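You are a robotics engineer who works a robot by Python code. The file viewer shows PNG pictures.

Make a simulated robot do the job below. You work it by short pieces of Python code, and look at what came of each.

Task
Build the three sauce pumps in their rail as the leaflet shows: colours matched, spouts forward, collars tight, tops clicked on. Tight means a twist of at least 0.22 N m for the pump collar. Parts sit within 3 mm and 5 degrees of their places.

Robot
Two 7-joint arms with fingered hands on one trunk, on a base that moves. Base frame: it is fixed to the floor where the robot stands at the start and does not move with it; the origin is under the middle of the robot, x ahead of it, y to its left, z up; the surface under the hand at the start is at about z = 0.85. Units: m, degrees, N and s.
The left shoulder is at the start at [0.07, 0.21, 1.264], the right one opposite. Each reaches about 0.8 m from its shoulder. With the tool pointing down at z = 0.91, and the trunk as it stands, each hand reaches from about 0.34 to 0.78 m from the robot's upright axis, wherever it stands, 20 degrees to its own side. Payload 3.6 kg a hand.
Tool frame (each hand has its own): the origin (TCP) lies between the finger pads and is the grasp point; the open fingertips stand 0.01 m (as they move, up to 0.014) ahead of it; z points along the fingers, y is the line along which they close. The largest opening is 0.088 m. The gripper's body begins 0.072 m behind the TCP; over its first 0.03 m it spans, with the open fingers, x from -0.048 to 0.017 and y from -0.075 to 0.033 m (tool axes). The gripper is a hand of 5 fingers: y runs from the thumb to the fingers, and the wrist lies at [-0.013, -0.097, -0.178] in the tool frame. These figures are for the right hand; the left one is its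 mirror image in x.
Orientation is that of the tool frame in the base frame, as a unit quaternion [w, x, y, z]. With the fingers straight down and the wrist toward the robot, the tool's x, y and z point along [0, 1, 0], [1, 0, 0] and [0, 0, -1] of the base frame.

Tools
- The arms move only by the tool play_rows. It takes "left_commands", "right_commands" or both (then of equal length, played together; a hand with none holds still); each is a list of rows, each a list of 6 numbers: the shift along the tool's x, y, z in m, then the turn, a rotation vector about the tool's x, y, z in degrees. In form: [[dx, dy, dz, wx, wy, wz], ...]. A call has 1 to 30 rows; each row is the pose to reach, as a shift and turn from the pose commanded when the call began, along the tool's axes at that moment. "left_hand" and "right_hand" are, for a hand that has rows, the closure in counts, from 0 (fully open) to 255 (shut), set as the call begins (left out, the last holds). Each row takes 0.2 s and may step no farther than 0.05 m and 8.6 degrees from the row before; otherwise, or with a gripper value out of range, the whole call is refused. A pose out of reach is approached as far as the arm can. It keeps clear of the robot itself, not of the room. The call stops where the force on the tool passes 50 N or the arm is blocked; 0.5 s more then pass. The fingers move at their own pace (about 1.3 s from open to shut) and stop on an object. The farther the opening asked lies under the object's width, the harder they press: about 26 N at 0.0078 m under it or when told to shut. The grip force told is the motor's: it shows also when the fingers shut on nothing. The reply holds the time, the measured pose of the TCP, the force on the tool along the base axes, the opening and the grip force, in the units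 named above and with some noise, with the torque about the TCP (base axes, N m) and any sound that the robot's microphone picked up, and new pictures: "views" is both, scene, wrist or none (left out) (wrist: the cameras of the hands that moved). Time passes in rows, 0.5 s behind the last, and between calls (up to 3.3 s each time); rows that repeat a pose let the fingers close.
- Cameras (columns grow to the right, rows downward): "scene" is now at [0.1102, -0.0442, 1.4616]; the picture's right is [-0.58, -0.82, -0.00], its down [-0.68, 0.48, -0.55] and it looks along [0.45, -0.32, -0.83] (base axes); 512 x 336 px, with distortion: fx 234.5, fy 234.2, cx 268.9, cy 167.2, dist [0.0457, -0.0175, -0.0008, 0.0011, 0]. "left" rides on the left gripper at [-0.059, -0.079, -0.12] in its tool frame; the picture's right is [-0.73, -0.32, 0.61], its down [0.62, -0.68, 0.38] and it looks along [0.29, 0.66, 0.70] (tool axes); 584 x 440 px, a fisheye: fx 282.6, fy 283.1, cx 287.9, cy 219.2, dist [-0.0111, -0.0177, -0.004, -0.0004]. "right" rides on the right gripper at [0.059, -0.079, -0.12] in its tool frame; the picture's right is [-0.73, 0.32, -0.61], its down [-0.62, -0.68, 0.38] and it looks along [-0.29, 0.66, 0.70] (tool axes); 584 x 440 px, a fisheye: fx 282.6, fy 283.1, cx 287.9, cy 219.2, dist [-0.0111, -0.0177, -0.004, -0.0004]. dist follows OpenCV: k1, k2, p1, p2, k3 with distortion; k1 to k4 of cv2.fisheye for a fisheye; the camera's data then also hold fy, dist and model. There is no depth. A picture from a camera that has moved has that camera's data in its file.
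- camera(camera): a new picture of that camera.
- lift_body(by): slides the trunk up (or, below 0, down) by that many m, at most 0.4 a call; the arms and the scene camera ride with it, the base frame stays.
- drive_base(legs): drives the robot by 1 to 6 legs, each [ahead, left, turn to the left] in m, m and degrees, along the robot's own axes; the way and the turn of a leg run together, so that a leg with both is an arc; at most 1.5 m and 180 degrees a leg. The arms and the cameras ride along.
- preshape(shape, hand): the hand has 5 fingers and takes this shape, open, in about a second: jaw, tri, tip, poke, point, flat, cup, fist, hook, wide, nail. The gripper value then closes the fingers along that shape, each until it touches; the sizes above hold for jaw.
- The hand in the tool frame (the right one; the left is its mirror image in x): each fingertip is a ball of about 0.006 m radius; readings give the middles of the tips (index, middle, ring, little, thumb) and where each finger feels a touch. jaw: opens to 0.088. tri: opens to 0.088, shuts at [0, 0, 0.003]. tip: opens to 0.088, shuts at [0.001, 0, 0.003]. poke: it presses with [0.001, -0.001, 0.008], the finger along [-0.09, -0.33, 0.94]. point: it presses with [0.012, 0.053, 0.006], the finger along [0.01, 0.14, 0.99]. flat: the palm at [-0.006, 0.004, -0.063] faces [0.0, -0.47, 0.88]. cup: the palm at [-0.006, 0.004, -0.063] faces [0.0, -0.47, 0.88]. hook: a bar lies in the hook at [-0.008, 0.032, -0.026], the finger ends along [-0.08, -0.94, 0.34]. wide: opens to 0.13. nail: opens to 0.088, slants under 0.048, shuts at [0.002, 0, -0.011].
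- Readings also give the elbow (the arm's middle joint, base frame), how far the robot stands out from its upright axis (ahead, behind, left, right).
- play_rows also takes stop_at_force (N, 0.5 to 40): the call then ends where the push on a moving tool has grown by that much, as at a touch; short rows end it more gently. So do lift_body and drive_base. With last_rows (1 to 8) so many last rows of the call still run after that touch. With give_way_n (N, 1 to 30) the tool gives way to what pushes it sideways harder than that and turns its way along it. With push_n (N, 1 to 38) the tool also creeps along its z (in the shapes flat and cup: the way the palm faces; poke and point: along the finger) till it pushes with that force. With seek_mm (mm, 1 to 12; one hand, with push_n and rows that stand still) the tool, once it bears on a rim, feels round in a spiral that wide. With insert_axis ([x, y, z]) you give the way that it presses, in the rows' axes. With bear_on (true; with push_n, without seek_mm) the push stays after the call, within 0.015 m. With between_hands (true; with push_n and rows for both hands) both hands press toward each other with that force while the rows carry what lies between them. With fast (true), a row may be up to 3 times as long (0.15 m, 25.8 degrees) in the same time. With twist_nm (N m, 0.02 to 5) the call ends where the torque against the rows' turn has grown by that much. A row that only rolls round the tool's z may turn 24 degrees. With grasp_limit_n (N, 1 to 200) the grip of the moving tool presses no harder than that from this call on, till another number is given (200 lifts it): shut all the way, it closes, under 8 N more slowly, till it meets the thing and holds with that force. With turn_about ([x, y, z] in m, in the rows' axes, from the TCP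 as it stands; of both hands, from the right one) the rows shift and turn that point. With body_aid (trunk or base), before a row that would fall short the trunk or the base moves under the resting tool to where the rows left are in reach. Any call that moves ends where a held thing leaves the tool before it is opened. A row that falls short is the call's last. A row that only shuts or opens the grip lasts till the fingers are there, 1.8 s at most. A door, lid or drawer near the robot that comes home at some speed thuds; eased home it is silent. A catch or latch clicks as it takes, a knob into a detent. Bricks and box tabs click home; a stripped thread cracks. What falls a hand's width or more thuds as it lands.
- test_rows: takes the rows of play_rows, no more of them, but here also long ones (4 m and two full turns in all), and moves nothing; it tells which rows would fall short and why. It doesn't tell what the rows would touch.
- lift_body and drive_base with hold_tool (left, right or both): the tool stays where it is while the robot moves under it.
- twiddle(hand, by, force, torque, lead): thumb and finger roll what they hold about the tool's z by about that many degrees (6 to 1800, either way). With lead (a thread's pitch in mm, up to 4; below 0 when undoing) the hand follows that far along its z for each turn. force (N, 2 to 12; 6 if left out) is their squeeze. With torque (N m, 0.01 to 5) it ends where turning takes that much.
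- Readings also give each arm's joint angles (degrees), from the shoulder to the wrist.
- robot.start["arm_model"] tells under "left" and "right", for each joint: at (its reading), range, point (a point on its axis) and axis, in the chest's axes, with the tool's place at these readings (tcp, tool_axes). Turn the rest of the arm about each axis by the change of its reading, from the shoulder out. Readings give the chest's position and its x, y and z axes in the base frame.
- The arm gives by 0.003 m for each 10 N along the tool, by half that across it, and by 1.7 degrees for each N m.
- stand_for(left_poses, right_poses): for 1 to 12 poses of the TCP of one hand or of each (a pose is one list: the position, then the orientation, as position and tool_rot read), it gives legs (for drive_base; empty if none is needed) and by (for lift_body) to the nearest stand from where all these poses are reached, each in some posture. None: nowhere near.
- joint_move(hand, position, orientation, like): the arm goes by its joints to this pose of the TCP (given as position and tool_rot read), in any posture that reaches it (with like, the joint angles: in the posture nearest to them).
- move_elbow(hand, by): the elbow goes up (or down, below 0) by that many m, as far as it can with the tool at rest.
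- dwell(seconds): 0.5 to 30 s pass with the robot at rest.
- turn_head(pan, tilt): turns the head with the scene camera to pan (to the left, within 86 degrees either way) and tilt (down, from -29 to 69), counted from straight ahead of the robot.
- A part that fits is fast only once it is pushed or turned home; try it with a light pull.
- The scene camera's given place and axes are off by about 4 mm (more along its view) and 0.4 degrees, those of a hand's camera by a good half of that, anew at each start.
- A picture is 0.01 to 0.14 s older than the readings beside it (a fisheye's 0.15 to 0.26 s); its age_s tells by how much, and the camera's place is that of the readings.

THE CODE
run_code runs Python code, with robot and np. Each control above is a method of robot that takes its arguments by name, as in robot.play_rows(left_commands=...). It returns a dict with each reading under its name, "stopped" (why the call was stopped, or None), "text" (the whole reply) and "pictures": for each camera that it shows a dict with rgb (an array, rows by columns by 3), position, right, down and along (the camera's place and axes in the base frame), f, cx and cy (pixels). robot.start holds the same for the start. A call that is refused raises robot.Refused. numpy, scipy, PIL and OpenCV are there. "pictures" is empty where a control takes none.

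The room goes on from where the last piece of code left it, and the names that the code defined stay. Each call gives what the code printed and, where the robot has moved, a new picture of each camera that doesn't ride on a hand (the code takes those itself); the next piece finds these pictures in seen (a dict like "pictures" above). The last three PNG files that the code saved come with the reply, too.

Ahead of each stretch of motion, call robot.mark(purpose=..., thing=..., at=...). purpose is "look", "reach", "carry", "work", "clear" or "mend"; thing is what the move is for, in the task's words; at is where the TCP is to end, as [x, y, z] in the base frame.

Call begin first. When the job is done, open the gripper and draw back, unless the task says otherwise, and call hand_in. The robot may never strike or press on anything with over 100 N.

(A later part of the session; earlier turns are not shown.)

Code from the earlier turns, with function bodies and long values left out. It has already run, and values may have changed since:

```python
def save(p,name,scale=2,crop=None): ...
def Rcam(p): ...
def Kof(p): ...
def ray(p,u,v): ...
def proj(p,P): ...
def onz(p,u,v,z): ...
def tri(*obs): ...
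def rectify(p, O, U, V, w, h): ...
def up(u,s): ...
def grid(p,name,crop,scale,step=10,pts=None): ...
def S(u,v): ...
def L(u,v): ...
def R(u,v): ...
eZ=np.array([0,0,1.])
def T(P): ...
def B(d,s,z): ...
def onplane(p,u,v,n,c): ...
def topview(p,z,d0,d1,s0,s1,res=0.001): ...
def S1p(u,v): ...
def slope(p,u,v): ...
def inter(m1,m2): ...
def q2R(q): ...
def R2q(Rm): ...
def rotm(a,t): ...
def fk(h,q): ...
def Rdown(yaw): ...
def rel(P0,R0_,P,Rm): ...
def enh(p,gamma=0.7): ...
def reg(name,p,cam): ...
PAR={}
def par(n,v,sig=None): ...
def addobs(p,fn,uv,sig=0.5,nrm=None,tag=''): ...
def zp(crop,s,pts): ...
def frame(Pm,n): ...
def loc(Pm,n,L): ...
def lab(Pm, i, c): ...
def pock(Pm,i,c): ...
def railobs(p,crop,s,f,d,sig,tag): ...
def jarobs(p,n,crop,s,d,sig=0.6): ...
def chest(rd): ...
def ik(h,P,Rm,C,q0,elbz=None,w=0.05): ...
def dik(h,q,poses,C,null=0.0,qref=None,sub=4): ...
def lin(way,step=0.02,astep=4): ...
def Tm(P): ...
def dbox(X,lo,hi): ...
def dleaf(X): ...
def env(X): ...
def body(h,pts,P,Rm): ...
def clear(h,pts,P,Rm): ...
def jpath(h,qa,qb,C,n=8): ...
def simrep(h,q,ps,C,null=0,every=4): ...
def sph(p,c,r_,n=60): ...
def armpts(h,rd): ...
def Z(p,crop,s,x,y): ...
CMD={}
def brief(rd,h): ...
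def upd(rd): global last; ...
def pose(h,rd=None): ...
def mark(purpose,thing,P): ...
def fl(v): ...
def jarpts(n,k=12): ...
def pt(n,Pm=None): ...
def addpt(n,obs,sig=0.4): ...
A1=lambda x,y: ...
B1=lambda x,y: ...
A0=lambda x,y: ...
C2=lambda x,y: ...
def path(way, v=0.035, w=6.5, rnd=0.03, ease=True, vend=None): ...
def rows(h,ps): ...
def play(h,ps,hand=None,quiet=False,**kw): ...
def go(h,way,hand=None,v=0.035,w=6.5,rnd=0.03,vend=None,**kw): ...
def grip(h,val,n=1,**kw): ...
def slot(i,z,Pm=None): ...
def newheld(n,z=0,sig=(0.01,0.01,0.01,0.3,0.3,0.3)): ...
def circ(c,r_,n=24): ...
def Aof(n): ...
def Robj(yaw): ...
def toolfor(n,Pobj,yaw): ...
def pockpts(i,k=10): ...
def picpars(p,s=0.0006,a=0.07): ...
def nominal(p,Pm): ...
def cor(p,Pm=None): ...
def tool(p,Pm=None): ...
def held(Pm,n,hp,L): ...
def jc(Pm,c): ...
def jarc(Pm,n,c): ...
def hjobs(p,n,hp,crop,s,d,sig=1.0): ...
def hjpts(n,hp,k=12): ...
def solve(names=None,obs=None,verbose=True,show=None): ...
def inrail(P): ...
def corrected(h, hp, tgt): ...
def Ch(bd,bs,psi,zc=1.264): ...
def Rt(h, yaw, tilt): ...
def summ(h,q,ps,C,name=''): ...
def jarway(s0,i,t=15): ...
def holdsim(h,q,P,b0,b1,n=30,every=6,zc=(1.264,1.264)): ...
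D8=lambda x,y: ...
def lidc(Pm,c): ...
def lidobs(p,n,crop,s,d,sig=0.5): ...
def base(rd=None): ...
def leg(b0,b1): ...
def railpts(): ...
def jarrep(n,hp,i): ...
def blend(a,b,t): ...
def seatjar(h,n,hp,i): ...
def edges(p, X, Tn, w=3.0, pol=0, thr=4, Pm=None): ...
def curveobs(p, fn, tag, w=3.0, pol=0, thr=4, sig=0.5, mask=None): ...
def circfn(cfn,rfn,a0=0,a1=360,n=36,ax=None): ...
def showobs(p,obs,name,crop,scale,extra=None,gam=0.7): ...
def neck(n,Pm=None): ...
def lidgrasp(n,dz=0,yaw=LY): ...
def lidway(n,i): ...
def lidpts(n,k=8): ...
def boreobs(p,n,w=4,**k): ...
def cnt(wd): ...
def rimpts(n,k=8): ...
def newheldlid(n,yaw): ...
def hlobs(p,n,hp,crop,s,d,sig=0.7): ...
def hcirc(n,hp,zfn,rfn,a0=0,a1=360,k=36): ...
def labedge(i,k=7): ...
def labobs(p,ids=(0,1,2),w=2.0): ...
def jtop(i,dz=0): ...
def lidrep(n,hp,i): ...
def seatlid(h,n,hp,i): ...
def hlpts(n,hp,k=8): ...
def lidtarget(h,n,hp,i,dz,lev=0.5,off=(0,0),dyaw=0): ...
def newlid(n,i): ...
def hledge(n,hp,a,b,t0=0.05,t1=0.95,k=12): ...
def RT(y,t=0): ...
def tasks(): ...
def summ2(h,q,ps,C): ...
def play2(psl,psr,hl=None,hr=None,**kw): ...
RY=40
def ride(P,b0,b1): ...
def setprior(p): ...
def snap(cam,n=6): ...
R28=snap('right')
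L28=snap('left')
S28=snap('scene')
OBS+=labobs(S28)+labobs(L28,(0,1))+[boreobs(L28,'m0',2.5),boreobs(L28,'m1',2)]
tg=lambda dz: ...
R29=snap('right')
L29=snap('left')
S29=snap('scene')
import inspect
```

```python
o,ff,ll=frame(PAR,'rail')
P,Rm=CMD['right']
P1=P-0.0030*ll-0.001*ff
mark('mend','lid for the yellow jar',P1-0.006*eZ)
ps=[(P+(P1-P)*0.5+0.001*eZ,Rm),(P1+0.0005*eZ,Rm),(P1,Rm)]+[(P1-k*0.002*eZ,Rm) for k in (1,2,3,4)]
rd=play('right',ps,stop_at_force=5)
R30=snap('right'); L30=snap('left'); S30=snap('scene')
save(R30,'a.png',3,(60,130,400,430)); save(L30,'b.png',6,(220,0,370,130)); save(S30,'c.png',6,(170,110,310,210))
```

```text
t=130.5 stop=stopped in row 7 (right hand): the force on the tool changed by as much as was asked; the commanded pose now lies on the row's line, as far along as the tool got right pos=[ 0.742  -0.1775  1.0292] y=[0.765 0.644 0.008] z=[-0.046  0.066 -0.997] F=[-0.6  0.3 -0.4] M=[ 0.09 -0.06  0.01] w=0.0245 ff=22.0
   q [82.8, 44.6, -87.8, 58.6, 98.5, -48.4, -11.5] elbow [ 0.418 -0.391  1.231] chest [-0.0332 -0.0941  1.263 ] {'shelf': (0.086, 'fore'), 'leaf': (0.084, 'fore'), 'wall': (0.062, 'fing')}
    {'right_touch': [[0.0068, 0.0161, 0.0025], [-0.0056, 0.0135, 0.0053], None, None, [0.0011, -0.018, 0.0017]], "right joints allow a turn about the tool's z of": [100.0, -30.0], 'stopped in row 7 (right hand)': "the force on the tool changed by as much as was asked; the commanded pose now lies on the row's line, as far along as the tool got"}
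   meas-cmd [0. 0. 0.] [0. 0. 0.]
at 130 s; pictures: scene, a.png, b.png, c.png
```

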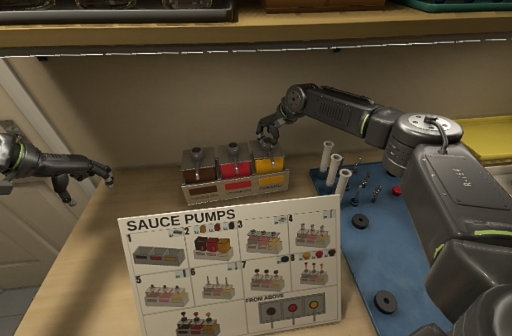

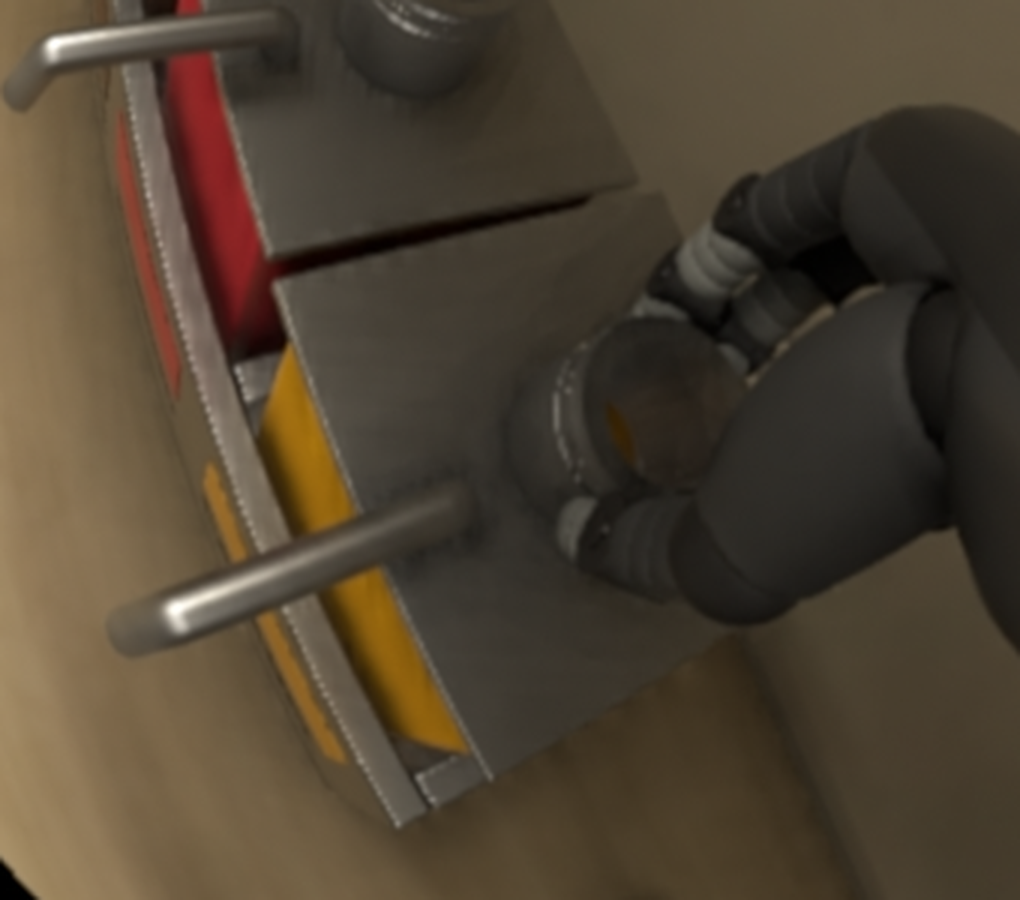

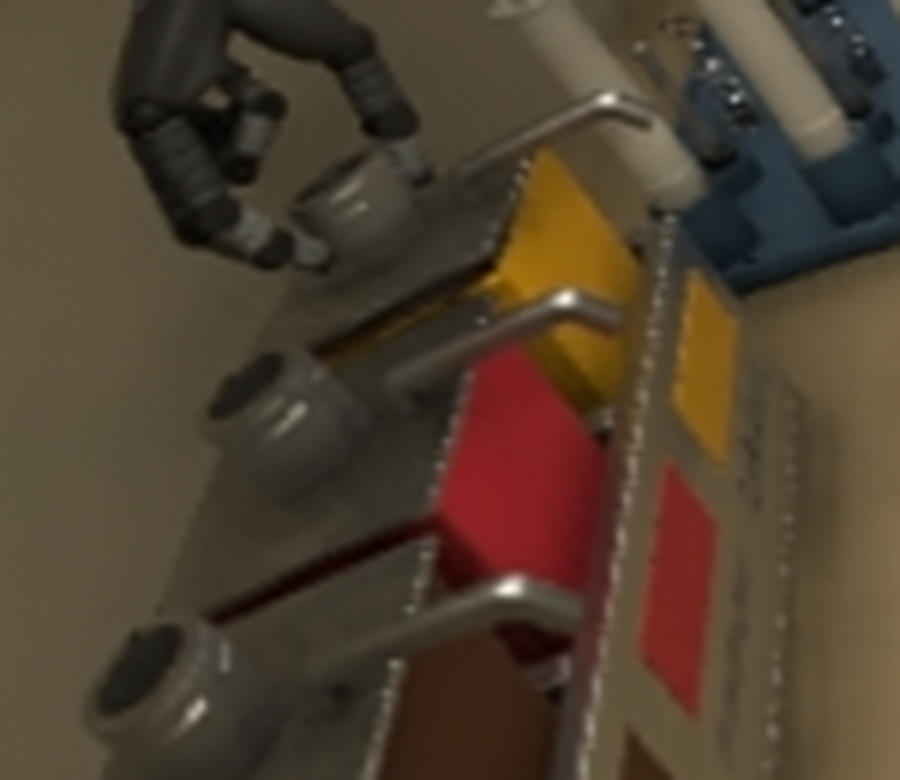

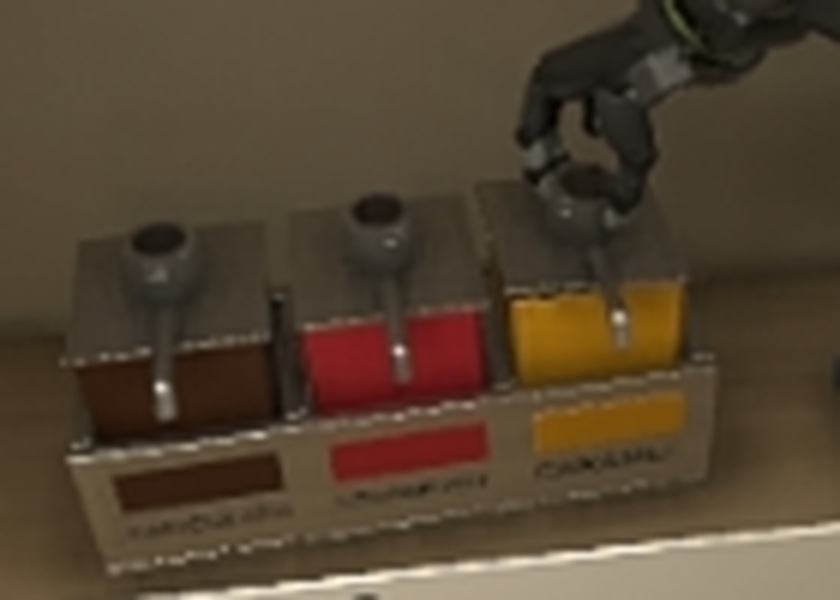

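```python
print({k:round(v,4) for k,v in PAR.items() if k.split('.')[0] in('jar','lid','j0','j1','j2','m0','m1','hl2b','rail')})
for p,nm,cr,sc in((R30,'a.png',(110,170,330,420),4),(L30,'b.png',(250,0,350,80),10),(S30,'c.png',(235,125,300,185),14)):
    grid(enh(cor(p)),nm,cr,sc,10,np.vstack([hlpts('hl2b',R30),jarpts('j2')]))
```

```text
{'rail.d': 0.7326, 'rail.s': -0.0689, 'rail.a': 0.0714, 'rail.p': 0.1099, 'rail.w': 0.0493, 'rail.b': 0.0478, 'rail.h': 0.9473, 'rail.lw': 0.0419, 'rail.l1': 0.9341, 'rail.l0': 0.9044, 'rail.lf': 0.0596, 'jar.w': 0.0462, 'jar.b': 0.0462, 'jar.h': 0.1389, 'jar.t': 0.0025, 'lid.w': 0.0488, 'lid.n': 0.0305, 'lid.ri': 0.0131, 'lid.ro': 0.018, 'j0.d': 0.7244, 'j0.s': 0.0418, 'j0.a': 0.0671, 'j0.z0': 0.8633, 'j1.d': 0.7351, 'j1.s': -0.0663, 'j1.a': 0.0662, 'j1.z0': 0.8633, 'j2.d': 0.7407, 'j2.s': -0.1754, 'j2.a': 0.0745, 'j2.z0': 0.8633, 'm1.d': 0.735, 'm1.s': -0.0686, 'm1.z': 1.005, 'm1.a': 0.0721, 'm0.d': 0.7242, 'm0.s': 0.0401, 'm0.z': 1.0049, 'm0.a': 0.0667, 'hl2b.x': 0.0, 'hl2b.y': -0.0013, 'hl2b.z': 0.0184, 'hl2b.wx': -0.0279, 'hl2b.wy': -0.083, 'hl2b.wz': 0.6276}
at 130 s; pictures: a.png, b.png, c.png
```

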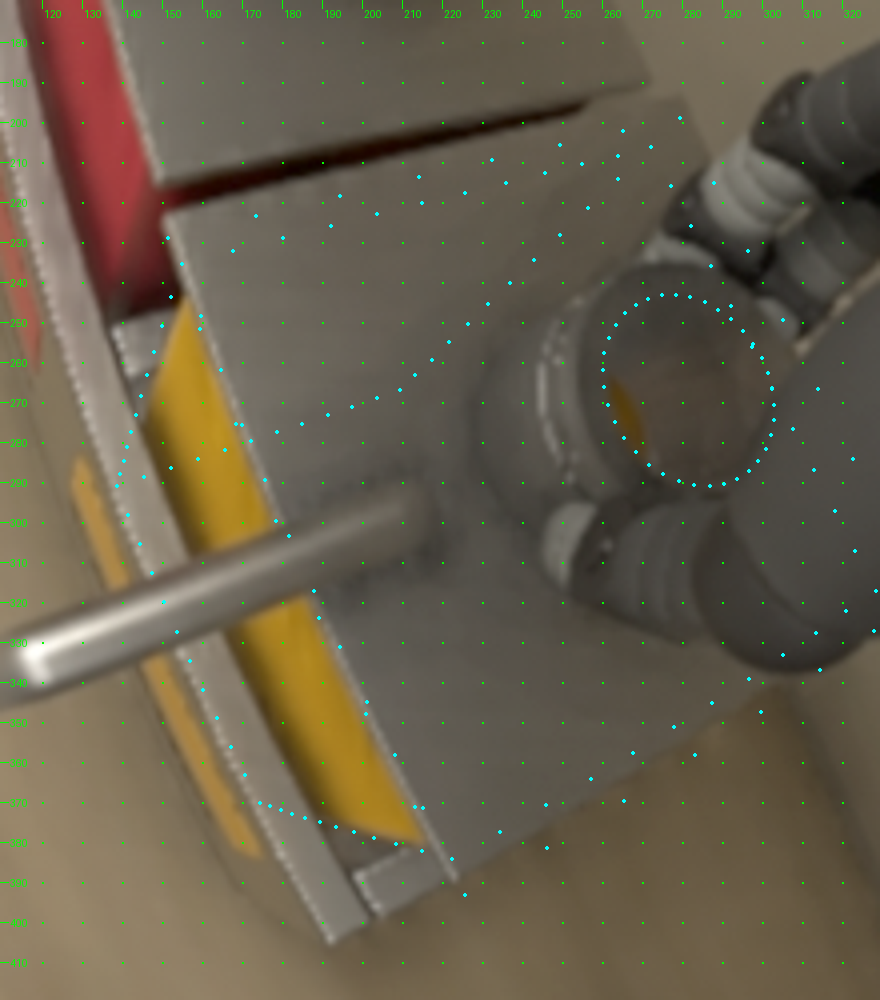

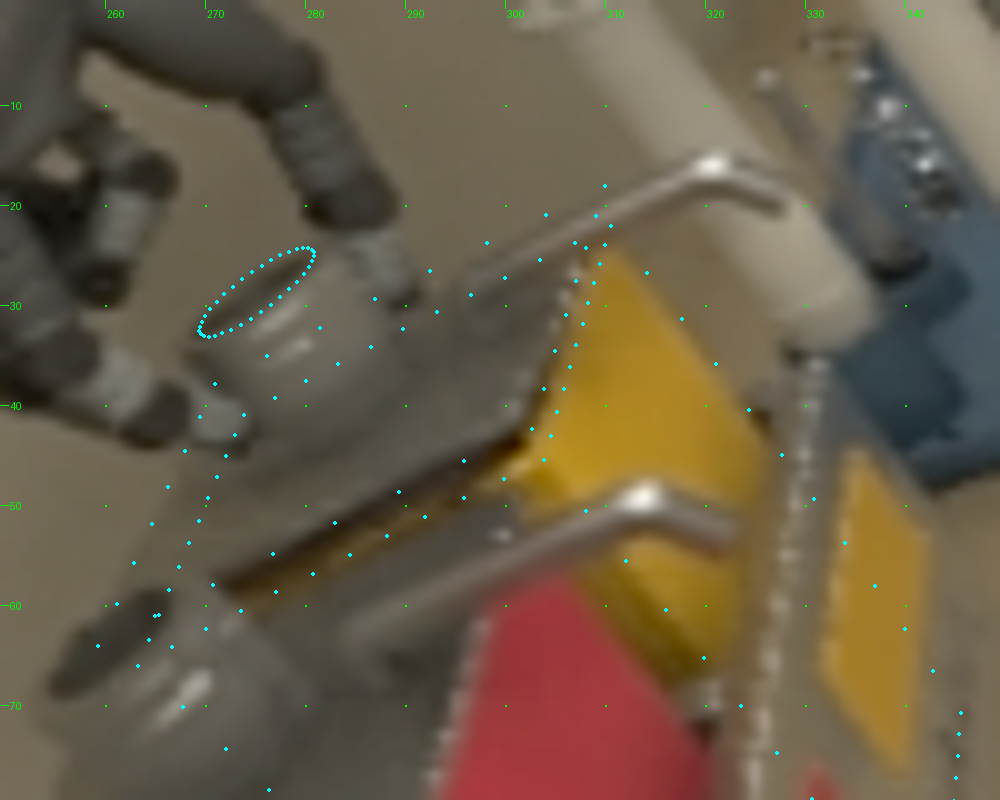

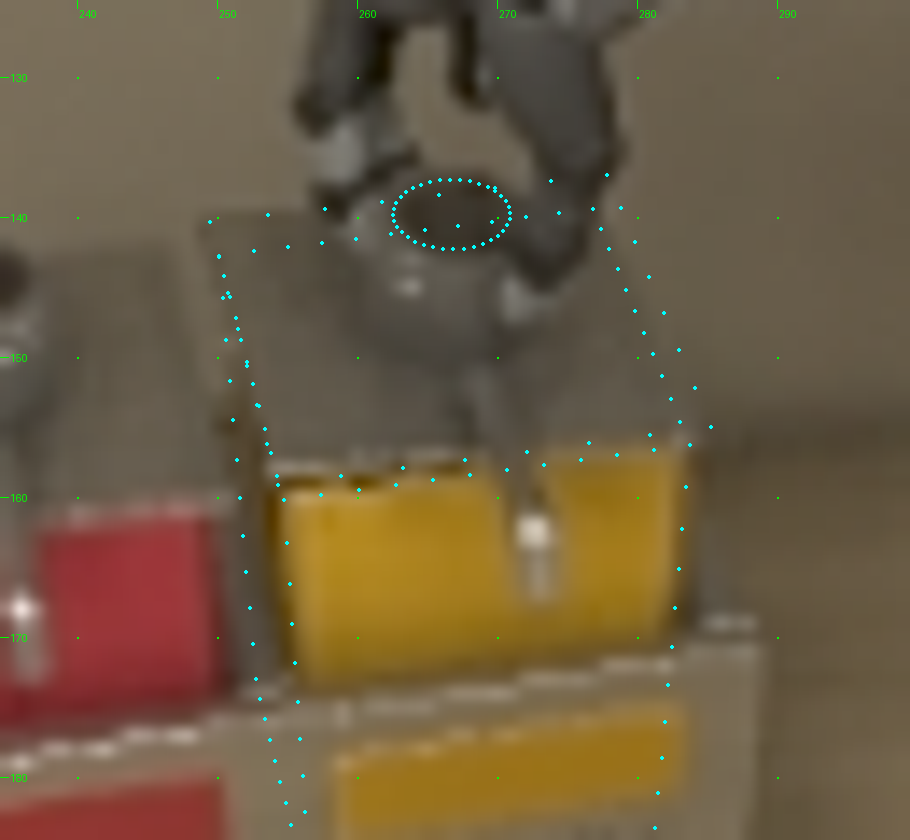

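```python
for k in ['x','y','z','wx','wy','wz']: par('hl2c.'+k,PAR['hl2b.'+k],0.004 if len(k)==1 else 0.1)
par('j2b.d',PAR['j2.d'],0.003); par('j2b.s',PAR['j2.s'],0.003); par('j2b.a',PAR['j2.a'],0.03); par('j2b.z0',PAR['j2.z0'],0.0001)
def jedge(n,a,b,t0,t1,k=8):
    def f(Pm):
        A_,B_=loc(Pm,n,[jarc(Pm,n,a),jarc(Pm,n,b)]); t=np.linspace(t0,t1,k)[:,None]; return A_+(B_-A_)*t,np.tile((B_-A_)/np.linalg.norm(B_-A_),(k,1))
    return f
def lobs(p,n,crop,s,d,sig=0.5):
    keys=list(d); return (p,lambda Pm: loc(Pm,n,np.array([lidc(Pm,k) for k in keys])+[0,0,Pm[n+'.z']]),np.array(zp(crop,s,[d[k] for k in keys])),None,sig,n)
ob=[hlobs(R30,'hl2c',R30,(110,170),4,dict(FL=(163,217),BL=(681,96),FR=(457,880))),
    hlobs(S30,'hl2c',R30,(235,125),14,dict(BL=(198,222),FL=(268,468),FR=(690,437)),0.5),
    hlobs(L30,'hl2c',R30,(250,0),10,dict(FL=(518,412)),0.7),
    lobs(R30,'m1',(110,170),4,dict(FR=(160,185),BR=(652,82)),0.7)]
ob+=labobs(L30)+labobs(S30)+[boreobs(R30,'m1'),boreobs(R30,'m0'),boreobs(L30,'m0',w=3),boreobs(L30,'m1',w=3)]
ob+=[curveobs(R30,jedge('j2b','tFL','bFL',0.12,0.42),'jFL',w=4),curveobs(R30,jedge('j2b','tFR','bFR',0.08,0.4),'jFR',w=5),
     curveobs(L30,jedge('j2b','tFR','bFR',0.08,0.42),'jFR',w=3),curveobs(S30,jedge('j2b','tFR','bFR',0.08,0.4),'jFR',w=2),
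     curveobs(L30,jedge('j2b','tFL','bFL',0.28,0.5),'jFL',w=2)]
ns=['hl2c.'+k for k in ['x','y','z','wx','wy','wz']]+['j2b.d','j2b.s','j2b.a']+picpars(R30)+picpars(L30)+picpars(S30)
solve(ns,ob)
c_=inrail(held(PAR,'hl2c',R30,[0,0,0]))[0]; print('lid centre in rail',c_-[0,-PAR['rail.p'],0],'jar',inrail(B(PAR['j2b.d'],PAR['j2b.s'],PAR['j2b.z0']+PAR['jar.h']))-[0,-PAR['rail.p'],0], np.degrees(PAR['j2b.a']-PAR['rail.a']))
print(inrail(held(PAR,'hl2c',R30,[lidc(PAR,k) for k in('FL','FR','BR','BL')]))-[0,-PAR['rail.p'],0])
lidrep('hl2c',R30,2)
for p,nm,cr,sc in((R30,'a.png',(110,170,330,420),4),(L30,'b.png',(250,0,350,80),10),(S30,'c.png',(235,125,300,185),14)):
    showobs(p,ob,nm,cr,sc,np.vstack([hlpts('hl2c',R30),rimpts('j2b')]))
```

```text
R_67:hl2c=0.21 S_69:hl2c=0.40 L_68:hl2c=0.11 R_67:m1=0.49 L_68:lab0=0.14 L_68:lab1=0.16 L_68:lab2=0.31 S_69:lab0=0.12 S_69:lab1=0.15 S_69:lab2=0.50 R_67:m1bore=0.18 R_67:m0bore=0.19 L_68:m0bore=0.34 L_68:m1bore=0.33 R_67:jFL=1.80 R_67:jFR=0.39 L_68:jFR=0.25 S_69:jFR=0.50 L_68:jFL=0.42
hl2c.x=0.0020(0.3); hl2c.y=0.0001(0.3); hl2c.z=0.0180(0.8); hl2c.wx=-0.0386(8.9); hl2c.wy=-0.0156(20.9); hl2c.wz=0.6119(6.1); j2b.d=0.7422(0.2); j2b.s=-0.1758(0.2); j2b.a=0.0851(5.6)
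lid centre in rail [-0.0005  0.0042  1.0101] jar [[0.0019 0.0025 1.0022]] 0.7849697932904758
[[-0.05    0.0521  1.0132]
 [-0.0486 -0.0452  1.0067]
 [ 0.049  -0.0438  1.0069]
 [ 0.0476  0.0536  1.0134]]
lid centre vs jar top [-0.0009  0.0011  0.0079] yaw vs jar 0.66 up [-0.0012 -0.067   0.9978]
at 130 s; pictures: a.png, b.png, c.png
```

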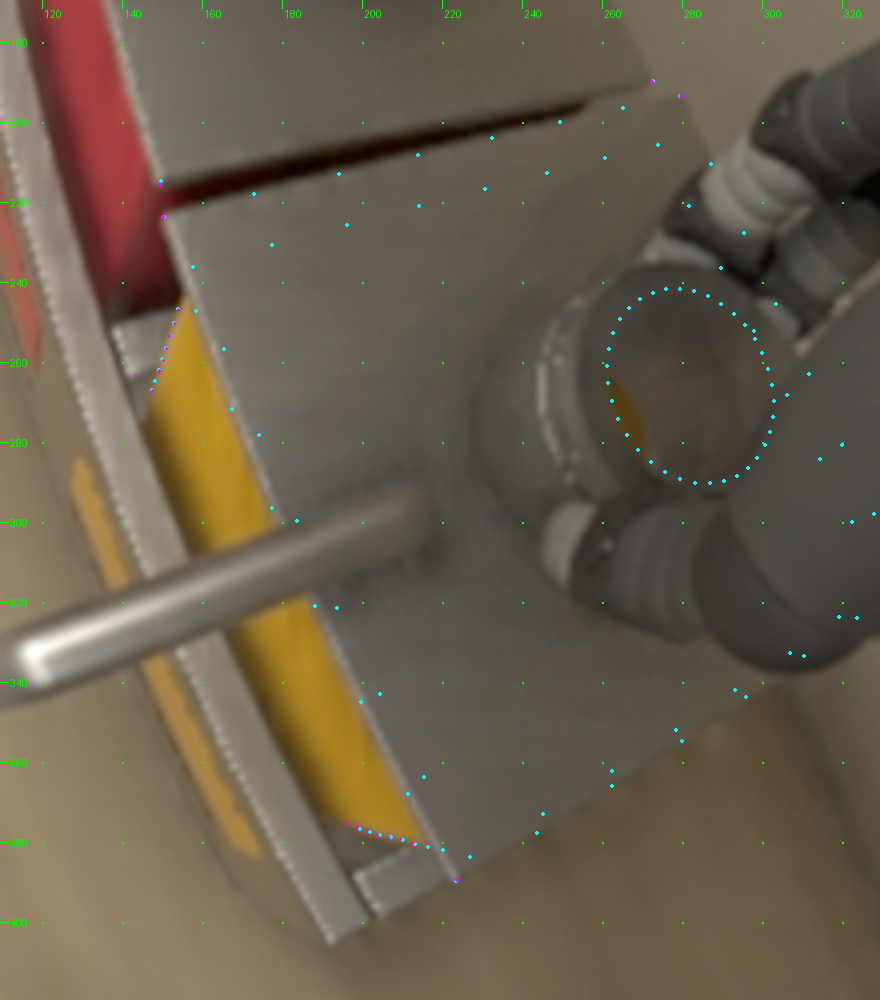

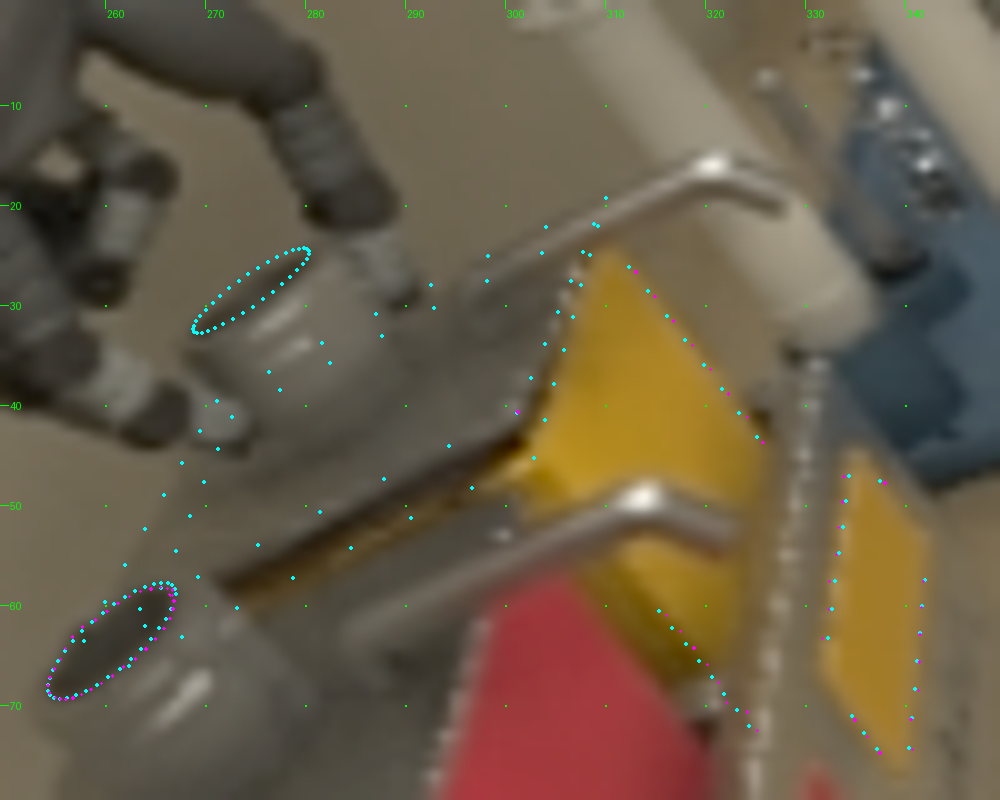

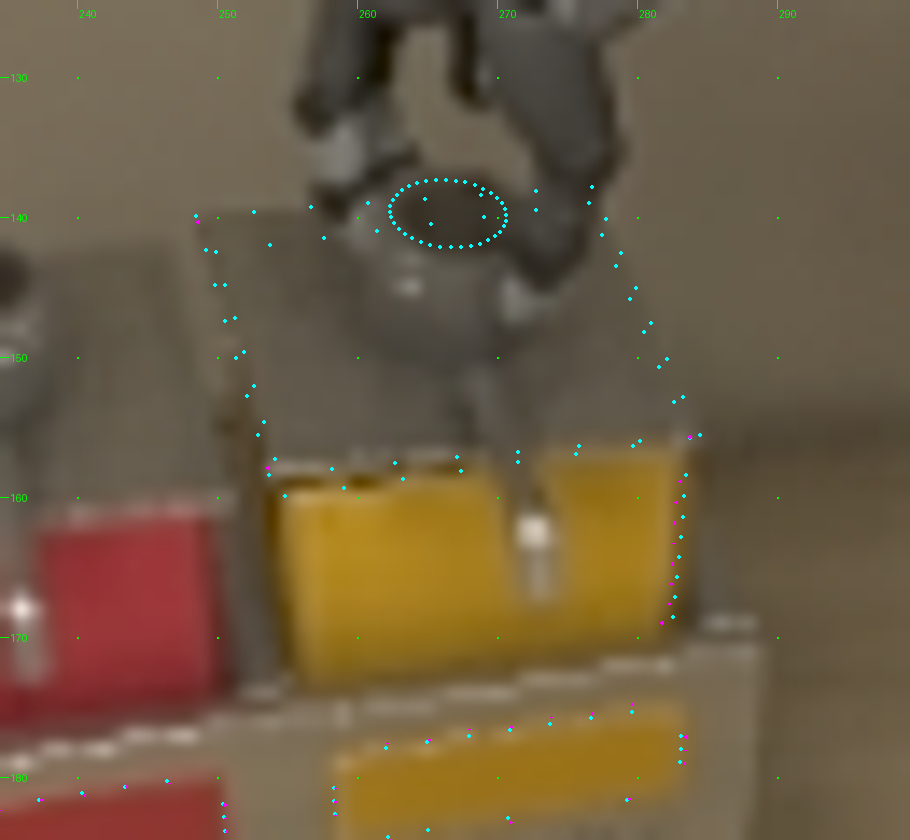

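```python
P,Rm=CMD['right']
P1=P-0.0037*ll+0.0005*ff
mark('mend','lid for the yellow jar',P1-0.006*eZ)
ps=[(P+(P1-P)*0.3+0.001*eZ,Rm),(P+(P1-P)*0.7+0.0012*eZ,Rm),(P1+0.001*eZ,Rm),(P1,Rm)]+[(P1-k*0.002*eZ,Rm) for k in (1,2,3,4,5)]
rd=play('right',ps,stop_at_force=5)
R31=snap('right'); L31=snap('left'); S31=snap('scene')
save(R31,'a.png',3,(60,130,400,430)); save(L31,'b.png',6,(220,0,370,130)); save(S31,'c.png',6,(170,110,310,210))
```

```text
t=132.9 stop=stopped in row 9 (right hand): the force on the tool changed by as much as was asked; the commanded pose now lies on the row's line, as far along as the tool got right pos=[ 0.7419 -0.1807  1.024 ] y=[ 0.765  0.644 -0.002] z=[-0.053  0.06  -0.997] F=[0.2 1.  0. ] M=[-0.01  0.01  0.  ] w=0.0238 ff=22.3
   q [82.3, 44.3, -87.2, 57.5, 98.6, -49.2, -12.3] elbow [ 0.419 -0.393  1.231] chest [-0.033  -0.0941  1.263 ] {'shelf': (0.088, 'fore'), 'leaf': (0.082, 'fore'), 'wall': (0.062, 'fing')}
    {'right_touch': [[0.0064, 0.0153, 0.0036], [-0.006, 0.0141, 0.0052], None, None, [-0.0001, -0.0179, 0.0012]], "right joints allow a turn about the tool's z of": [100.0, -30.0], 'stopped in row 9 (right hand)': "the force on the tool changed by as much as was asked; the commanded pose now lies on the row's line, as far along as the tool got"}
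   meas-cmd [0. 0. 0.] [0. 0. 0.]
at 133 s; pictures: scene, a.png, b.png, c.png
```

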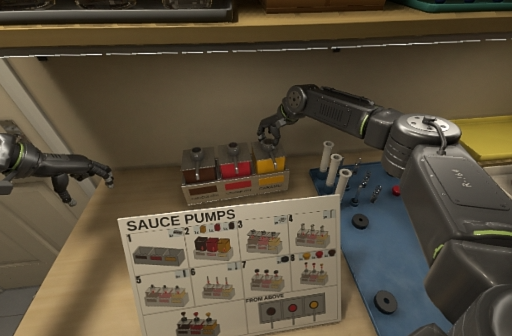

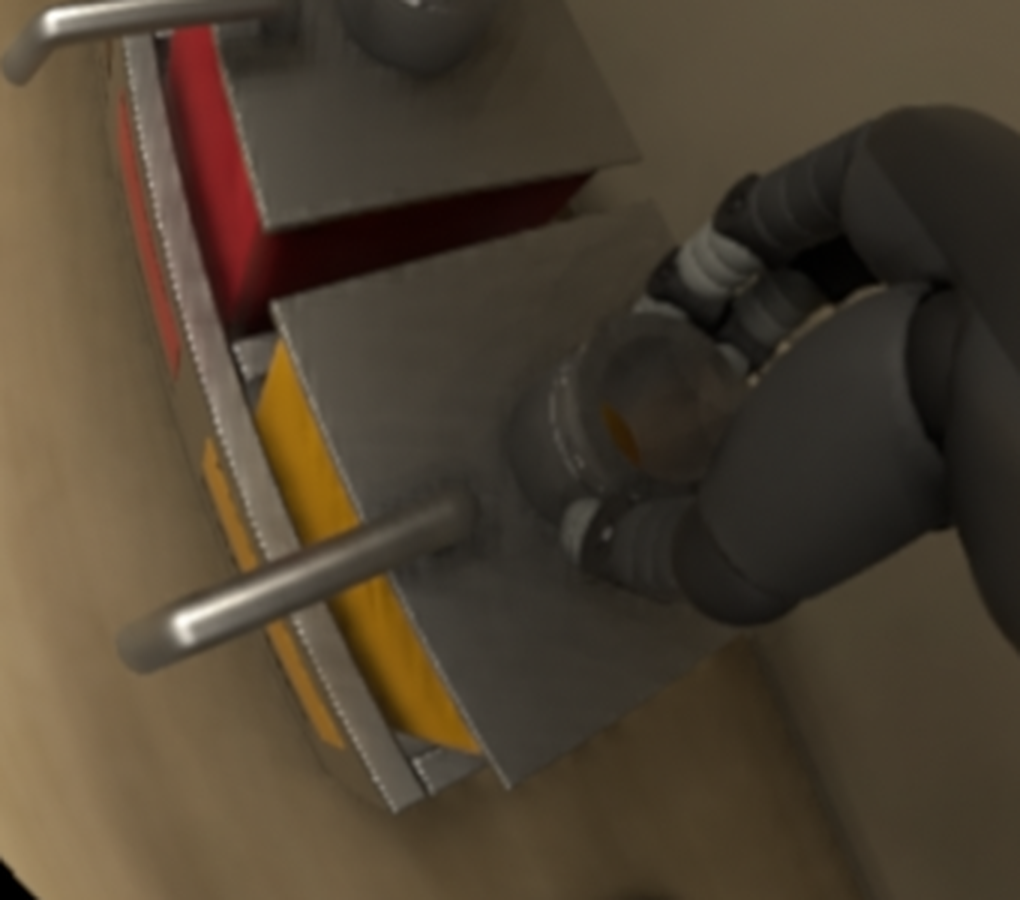

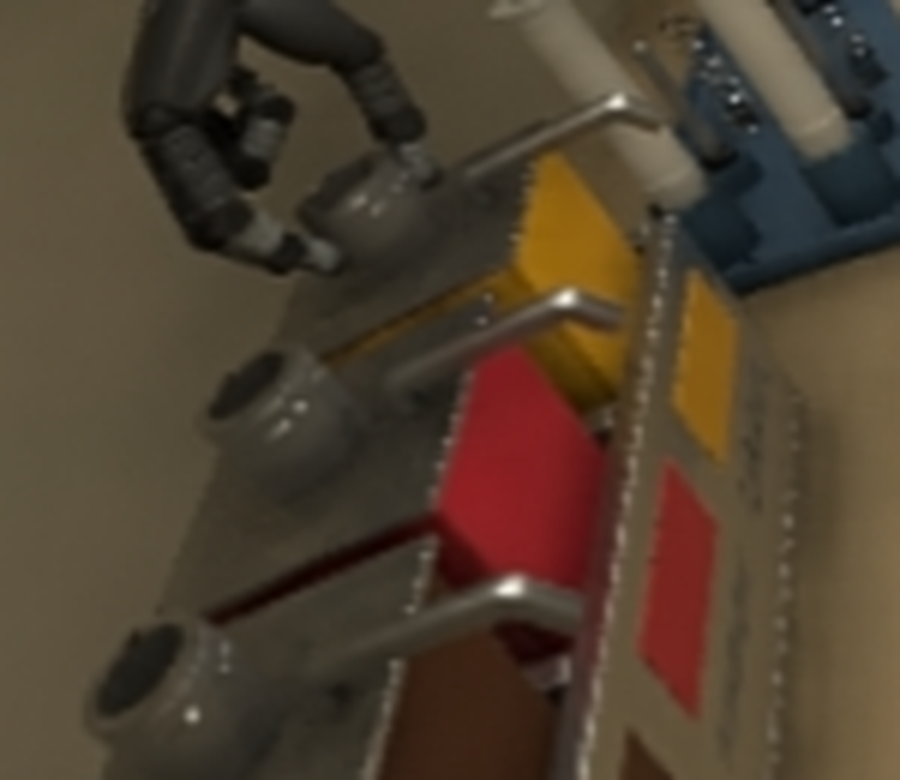

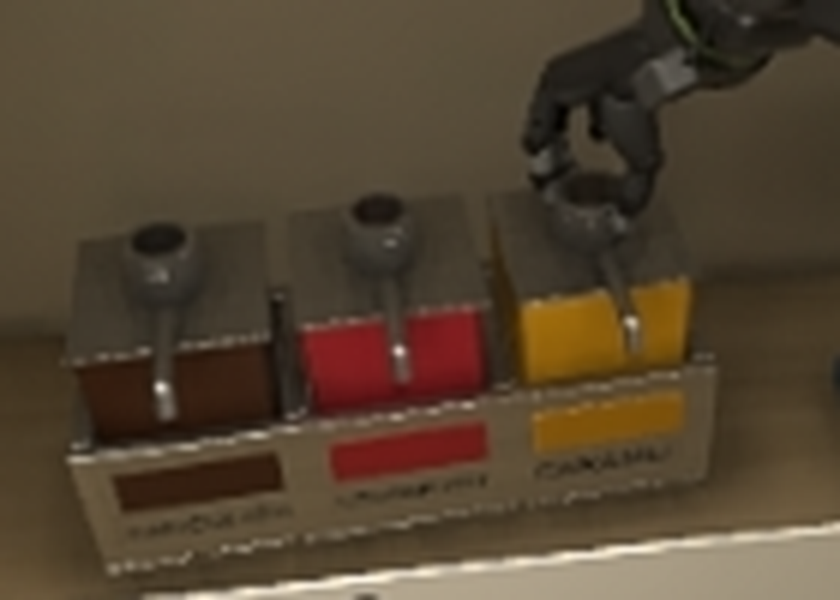

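```python
newlid('m2',2); par('m2.s',-0.179,0.005)
ob=[lobs(R31,'m2',(60,130),3,dict(FL=(272,304),BL=(653,201),FR=(508,788)),0.7),
    lobs(R31,'m1',(60,130),3,dict(FR=(267,229),BR=(641,158)),0.7),
    lobs(S31,'m2',(170,110),6,dict(FL=(520,303),FR=(694,276),BL=(491,192)),0.6)]
ob+=labobs(L31)+labobs(S31)+[boreobs(R31,'m1'),boreobs(R31,'m0'),boreobs(L31,'m0',w=3),boreobs(L31,'m1',w=3)]
ns=['m2.d','m2.s','m2.z','m2.a']+picpars(R31)+picpars(L31)+picpars(S31)
solve(ns,ob)
def lidstate(n,i): 
    c=inrail(B(PAR[n+'.d'],PAR[n+'.s'],PAR[n+'.z']))[0]-[0,(1-i)*PAR['rail.p'],0]; print(n,'back,left,z',(c*1000).round(1),'yaw',np.degrees(PAR[n+'.a']-PAR['rail.a']).round(2))
for i in range(3): lidstate('m%d'%i,i)
for p,nm,cr,sc in((R31,'a.png',(110,170,330,420),4),(L31,'b.png',(250,0,350,80),10),(S31,'c.png',(235,125,300,185),14)):
    showobs(p,ob,nm,cr,sc,lidpts('m2'))
```

```text
R_70:m2=0.15 R_70:m1=0.34 S_72:m2=0.75 L_71:lab0=0.15 L_71:lab1=0.15 L_71:lab2=0.31 S_72:lab0=0.12 S_72:lab1=0.14 S_72:lab2=0.49 R_70:m1bore=0.16 R_70:m0bore=0.62 L_71:m0bore=0.35 L_71:m1bore=0.41
m2.d=0.7408(0.4); m2.s=-0.1797(0.4); m2.z=1.0049(0.6); m2.a=0.1020(4.1)
m0 back,left,z [  -0.7   -0.5 1004.9] yaw -0.27
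m1 back,left,z [   2.3    0.1 1005. ] yaw 0.04
m2 back,left,z [   0.2   -1.2 1004.9] yaw 1.75
at 133 s; pictures: a.png, b.png, c.png
```

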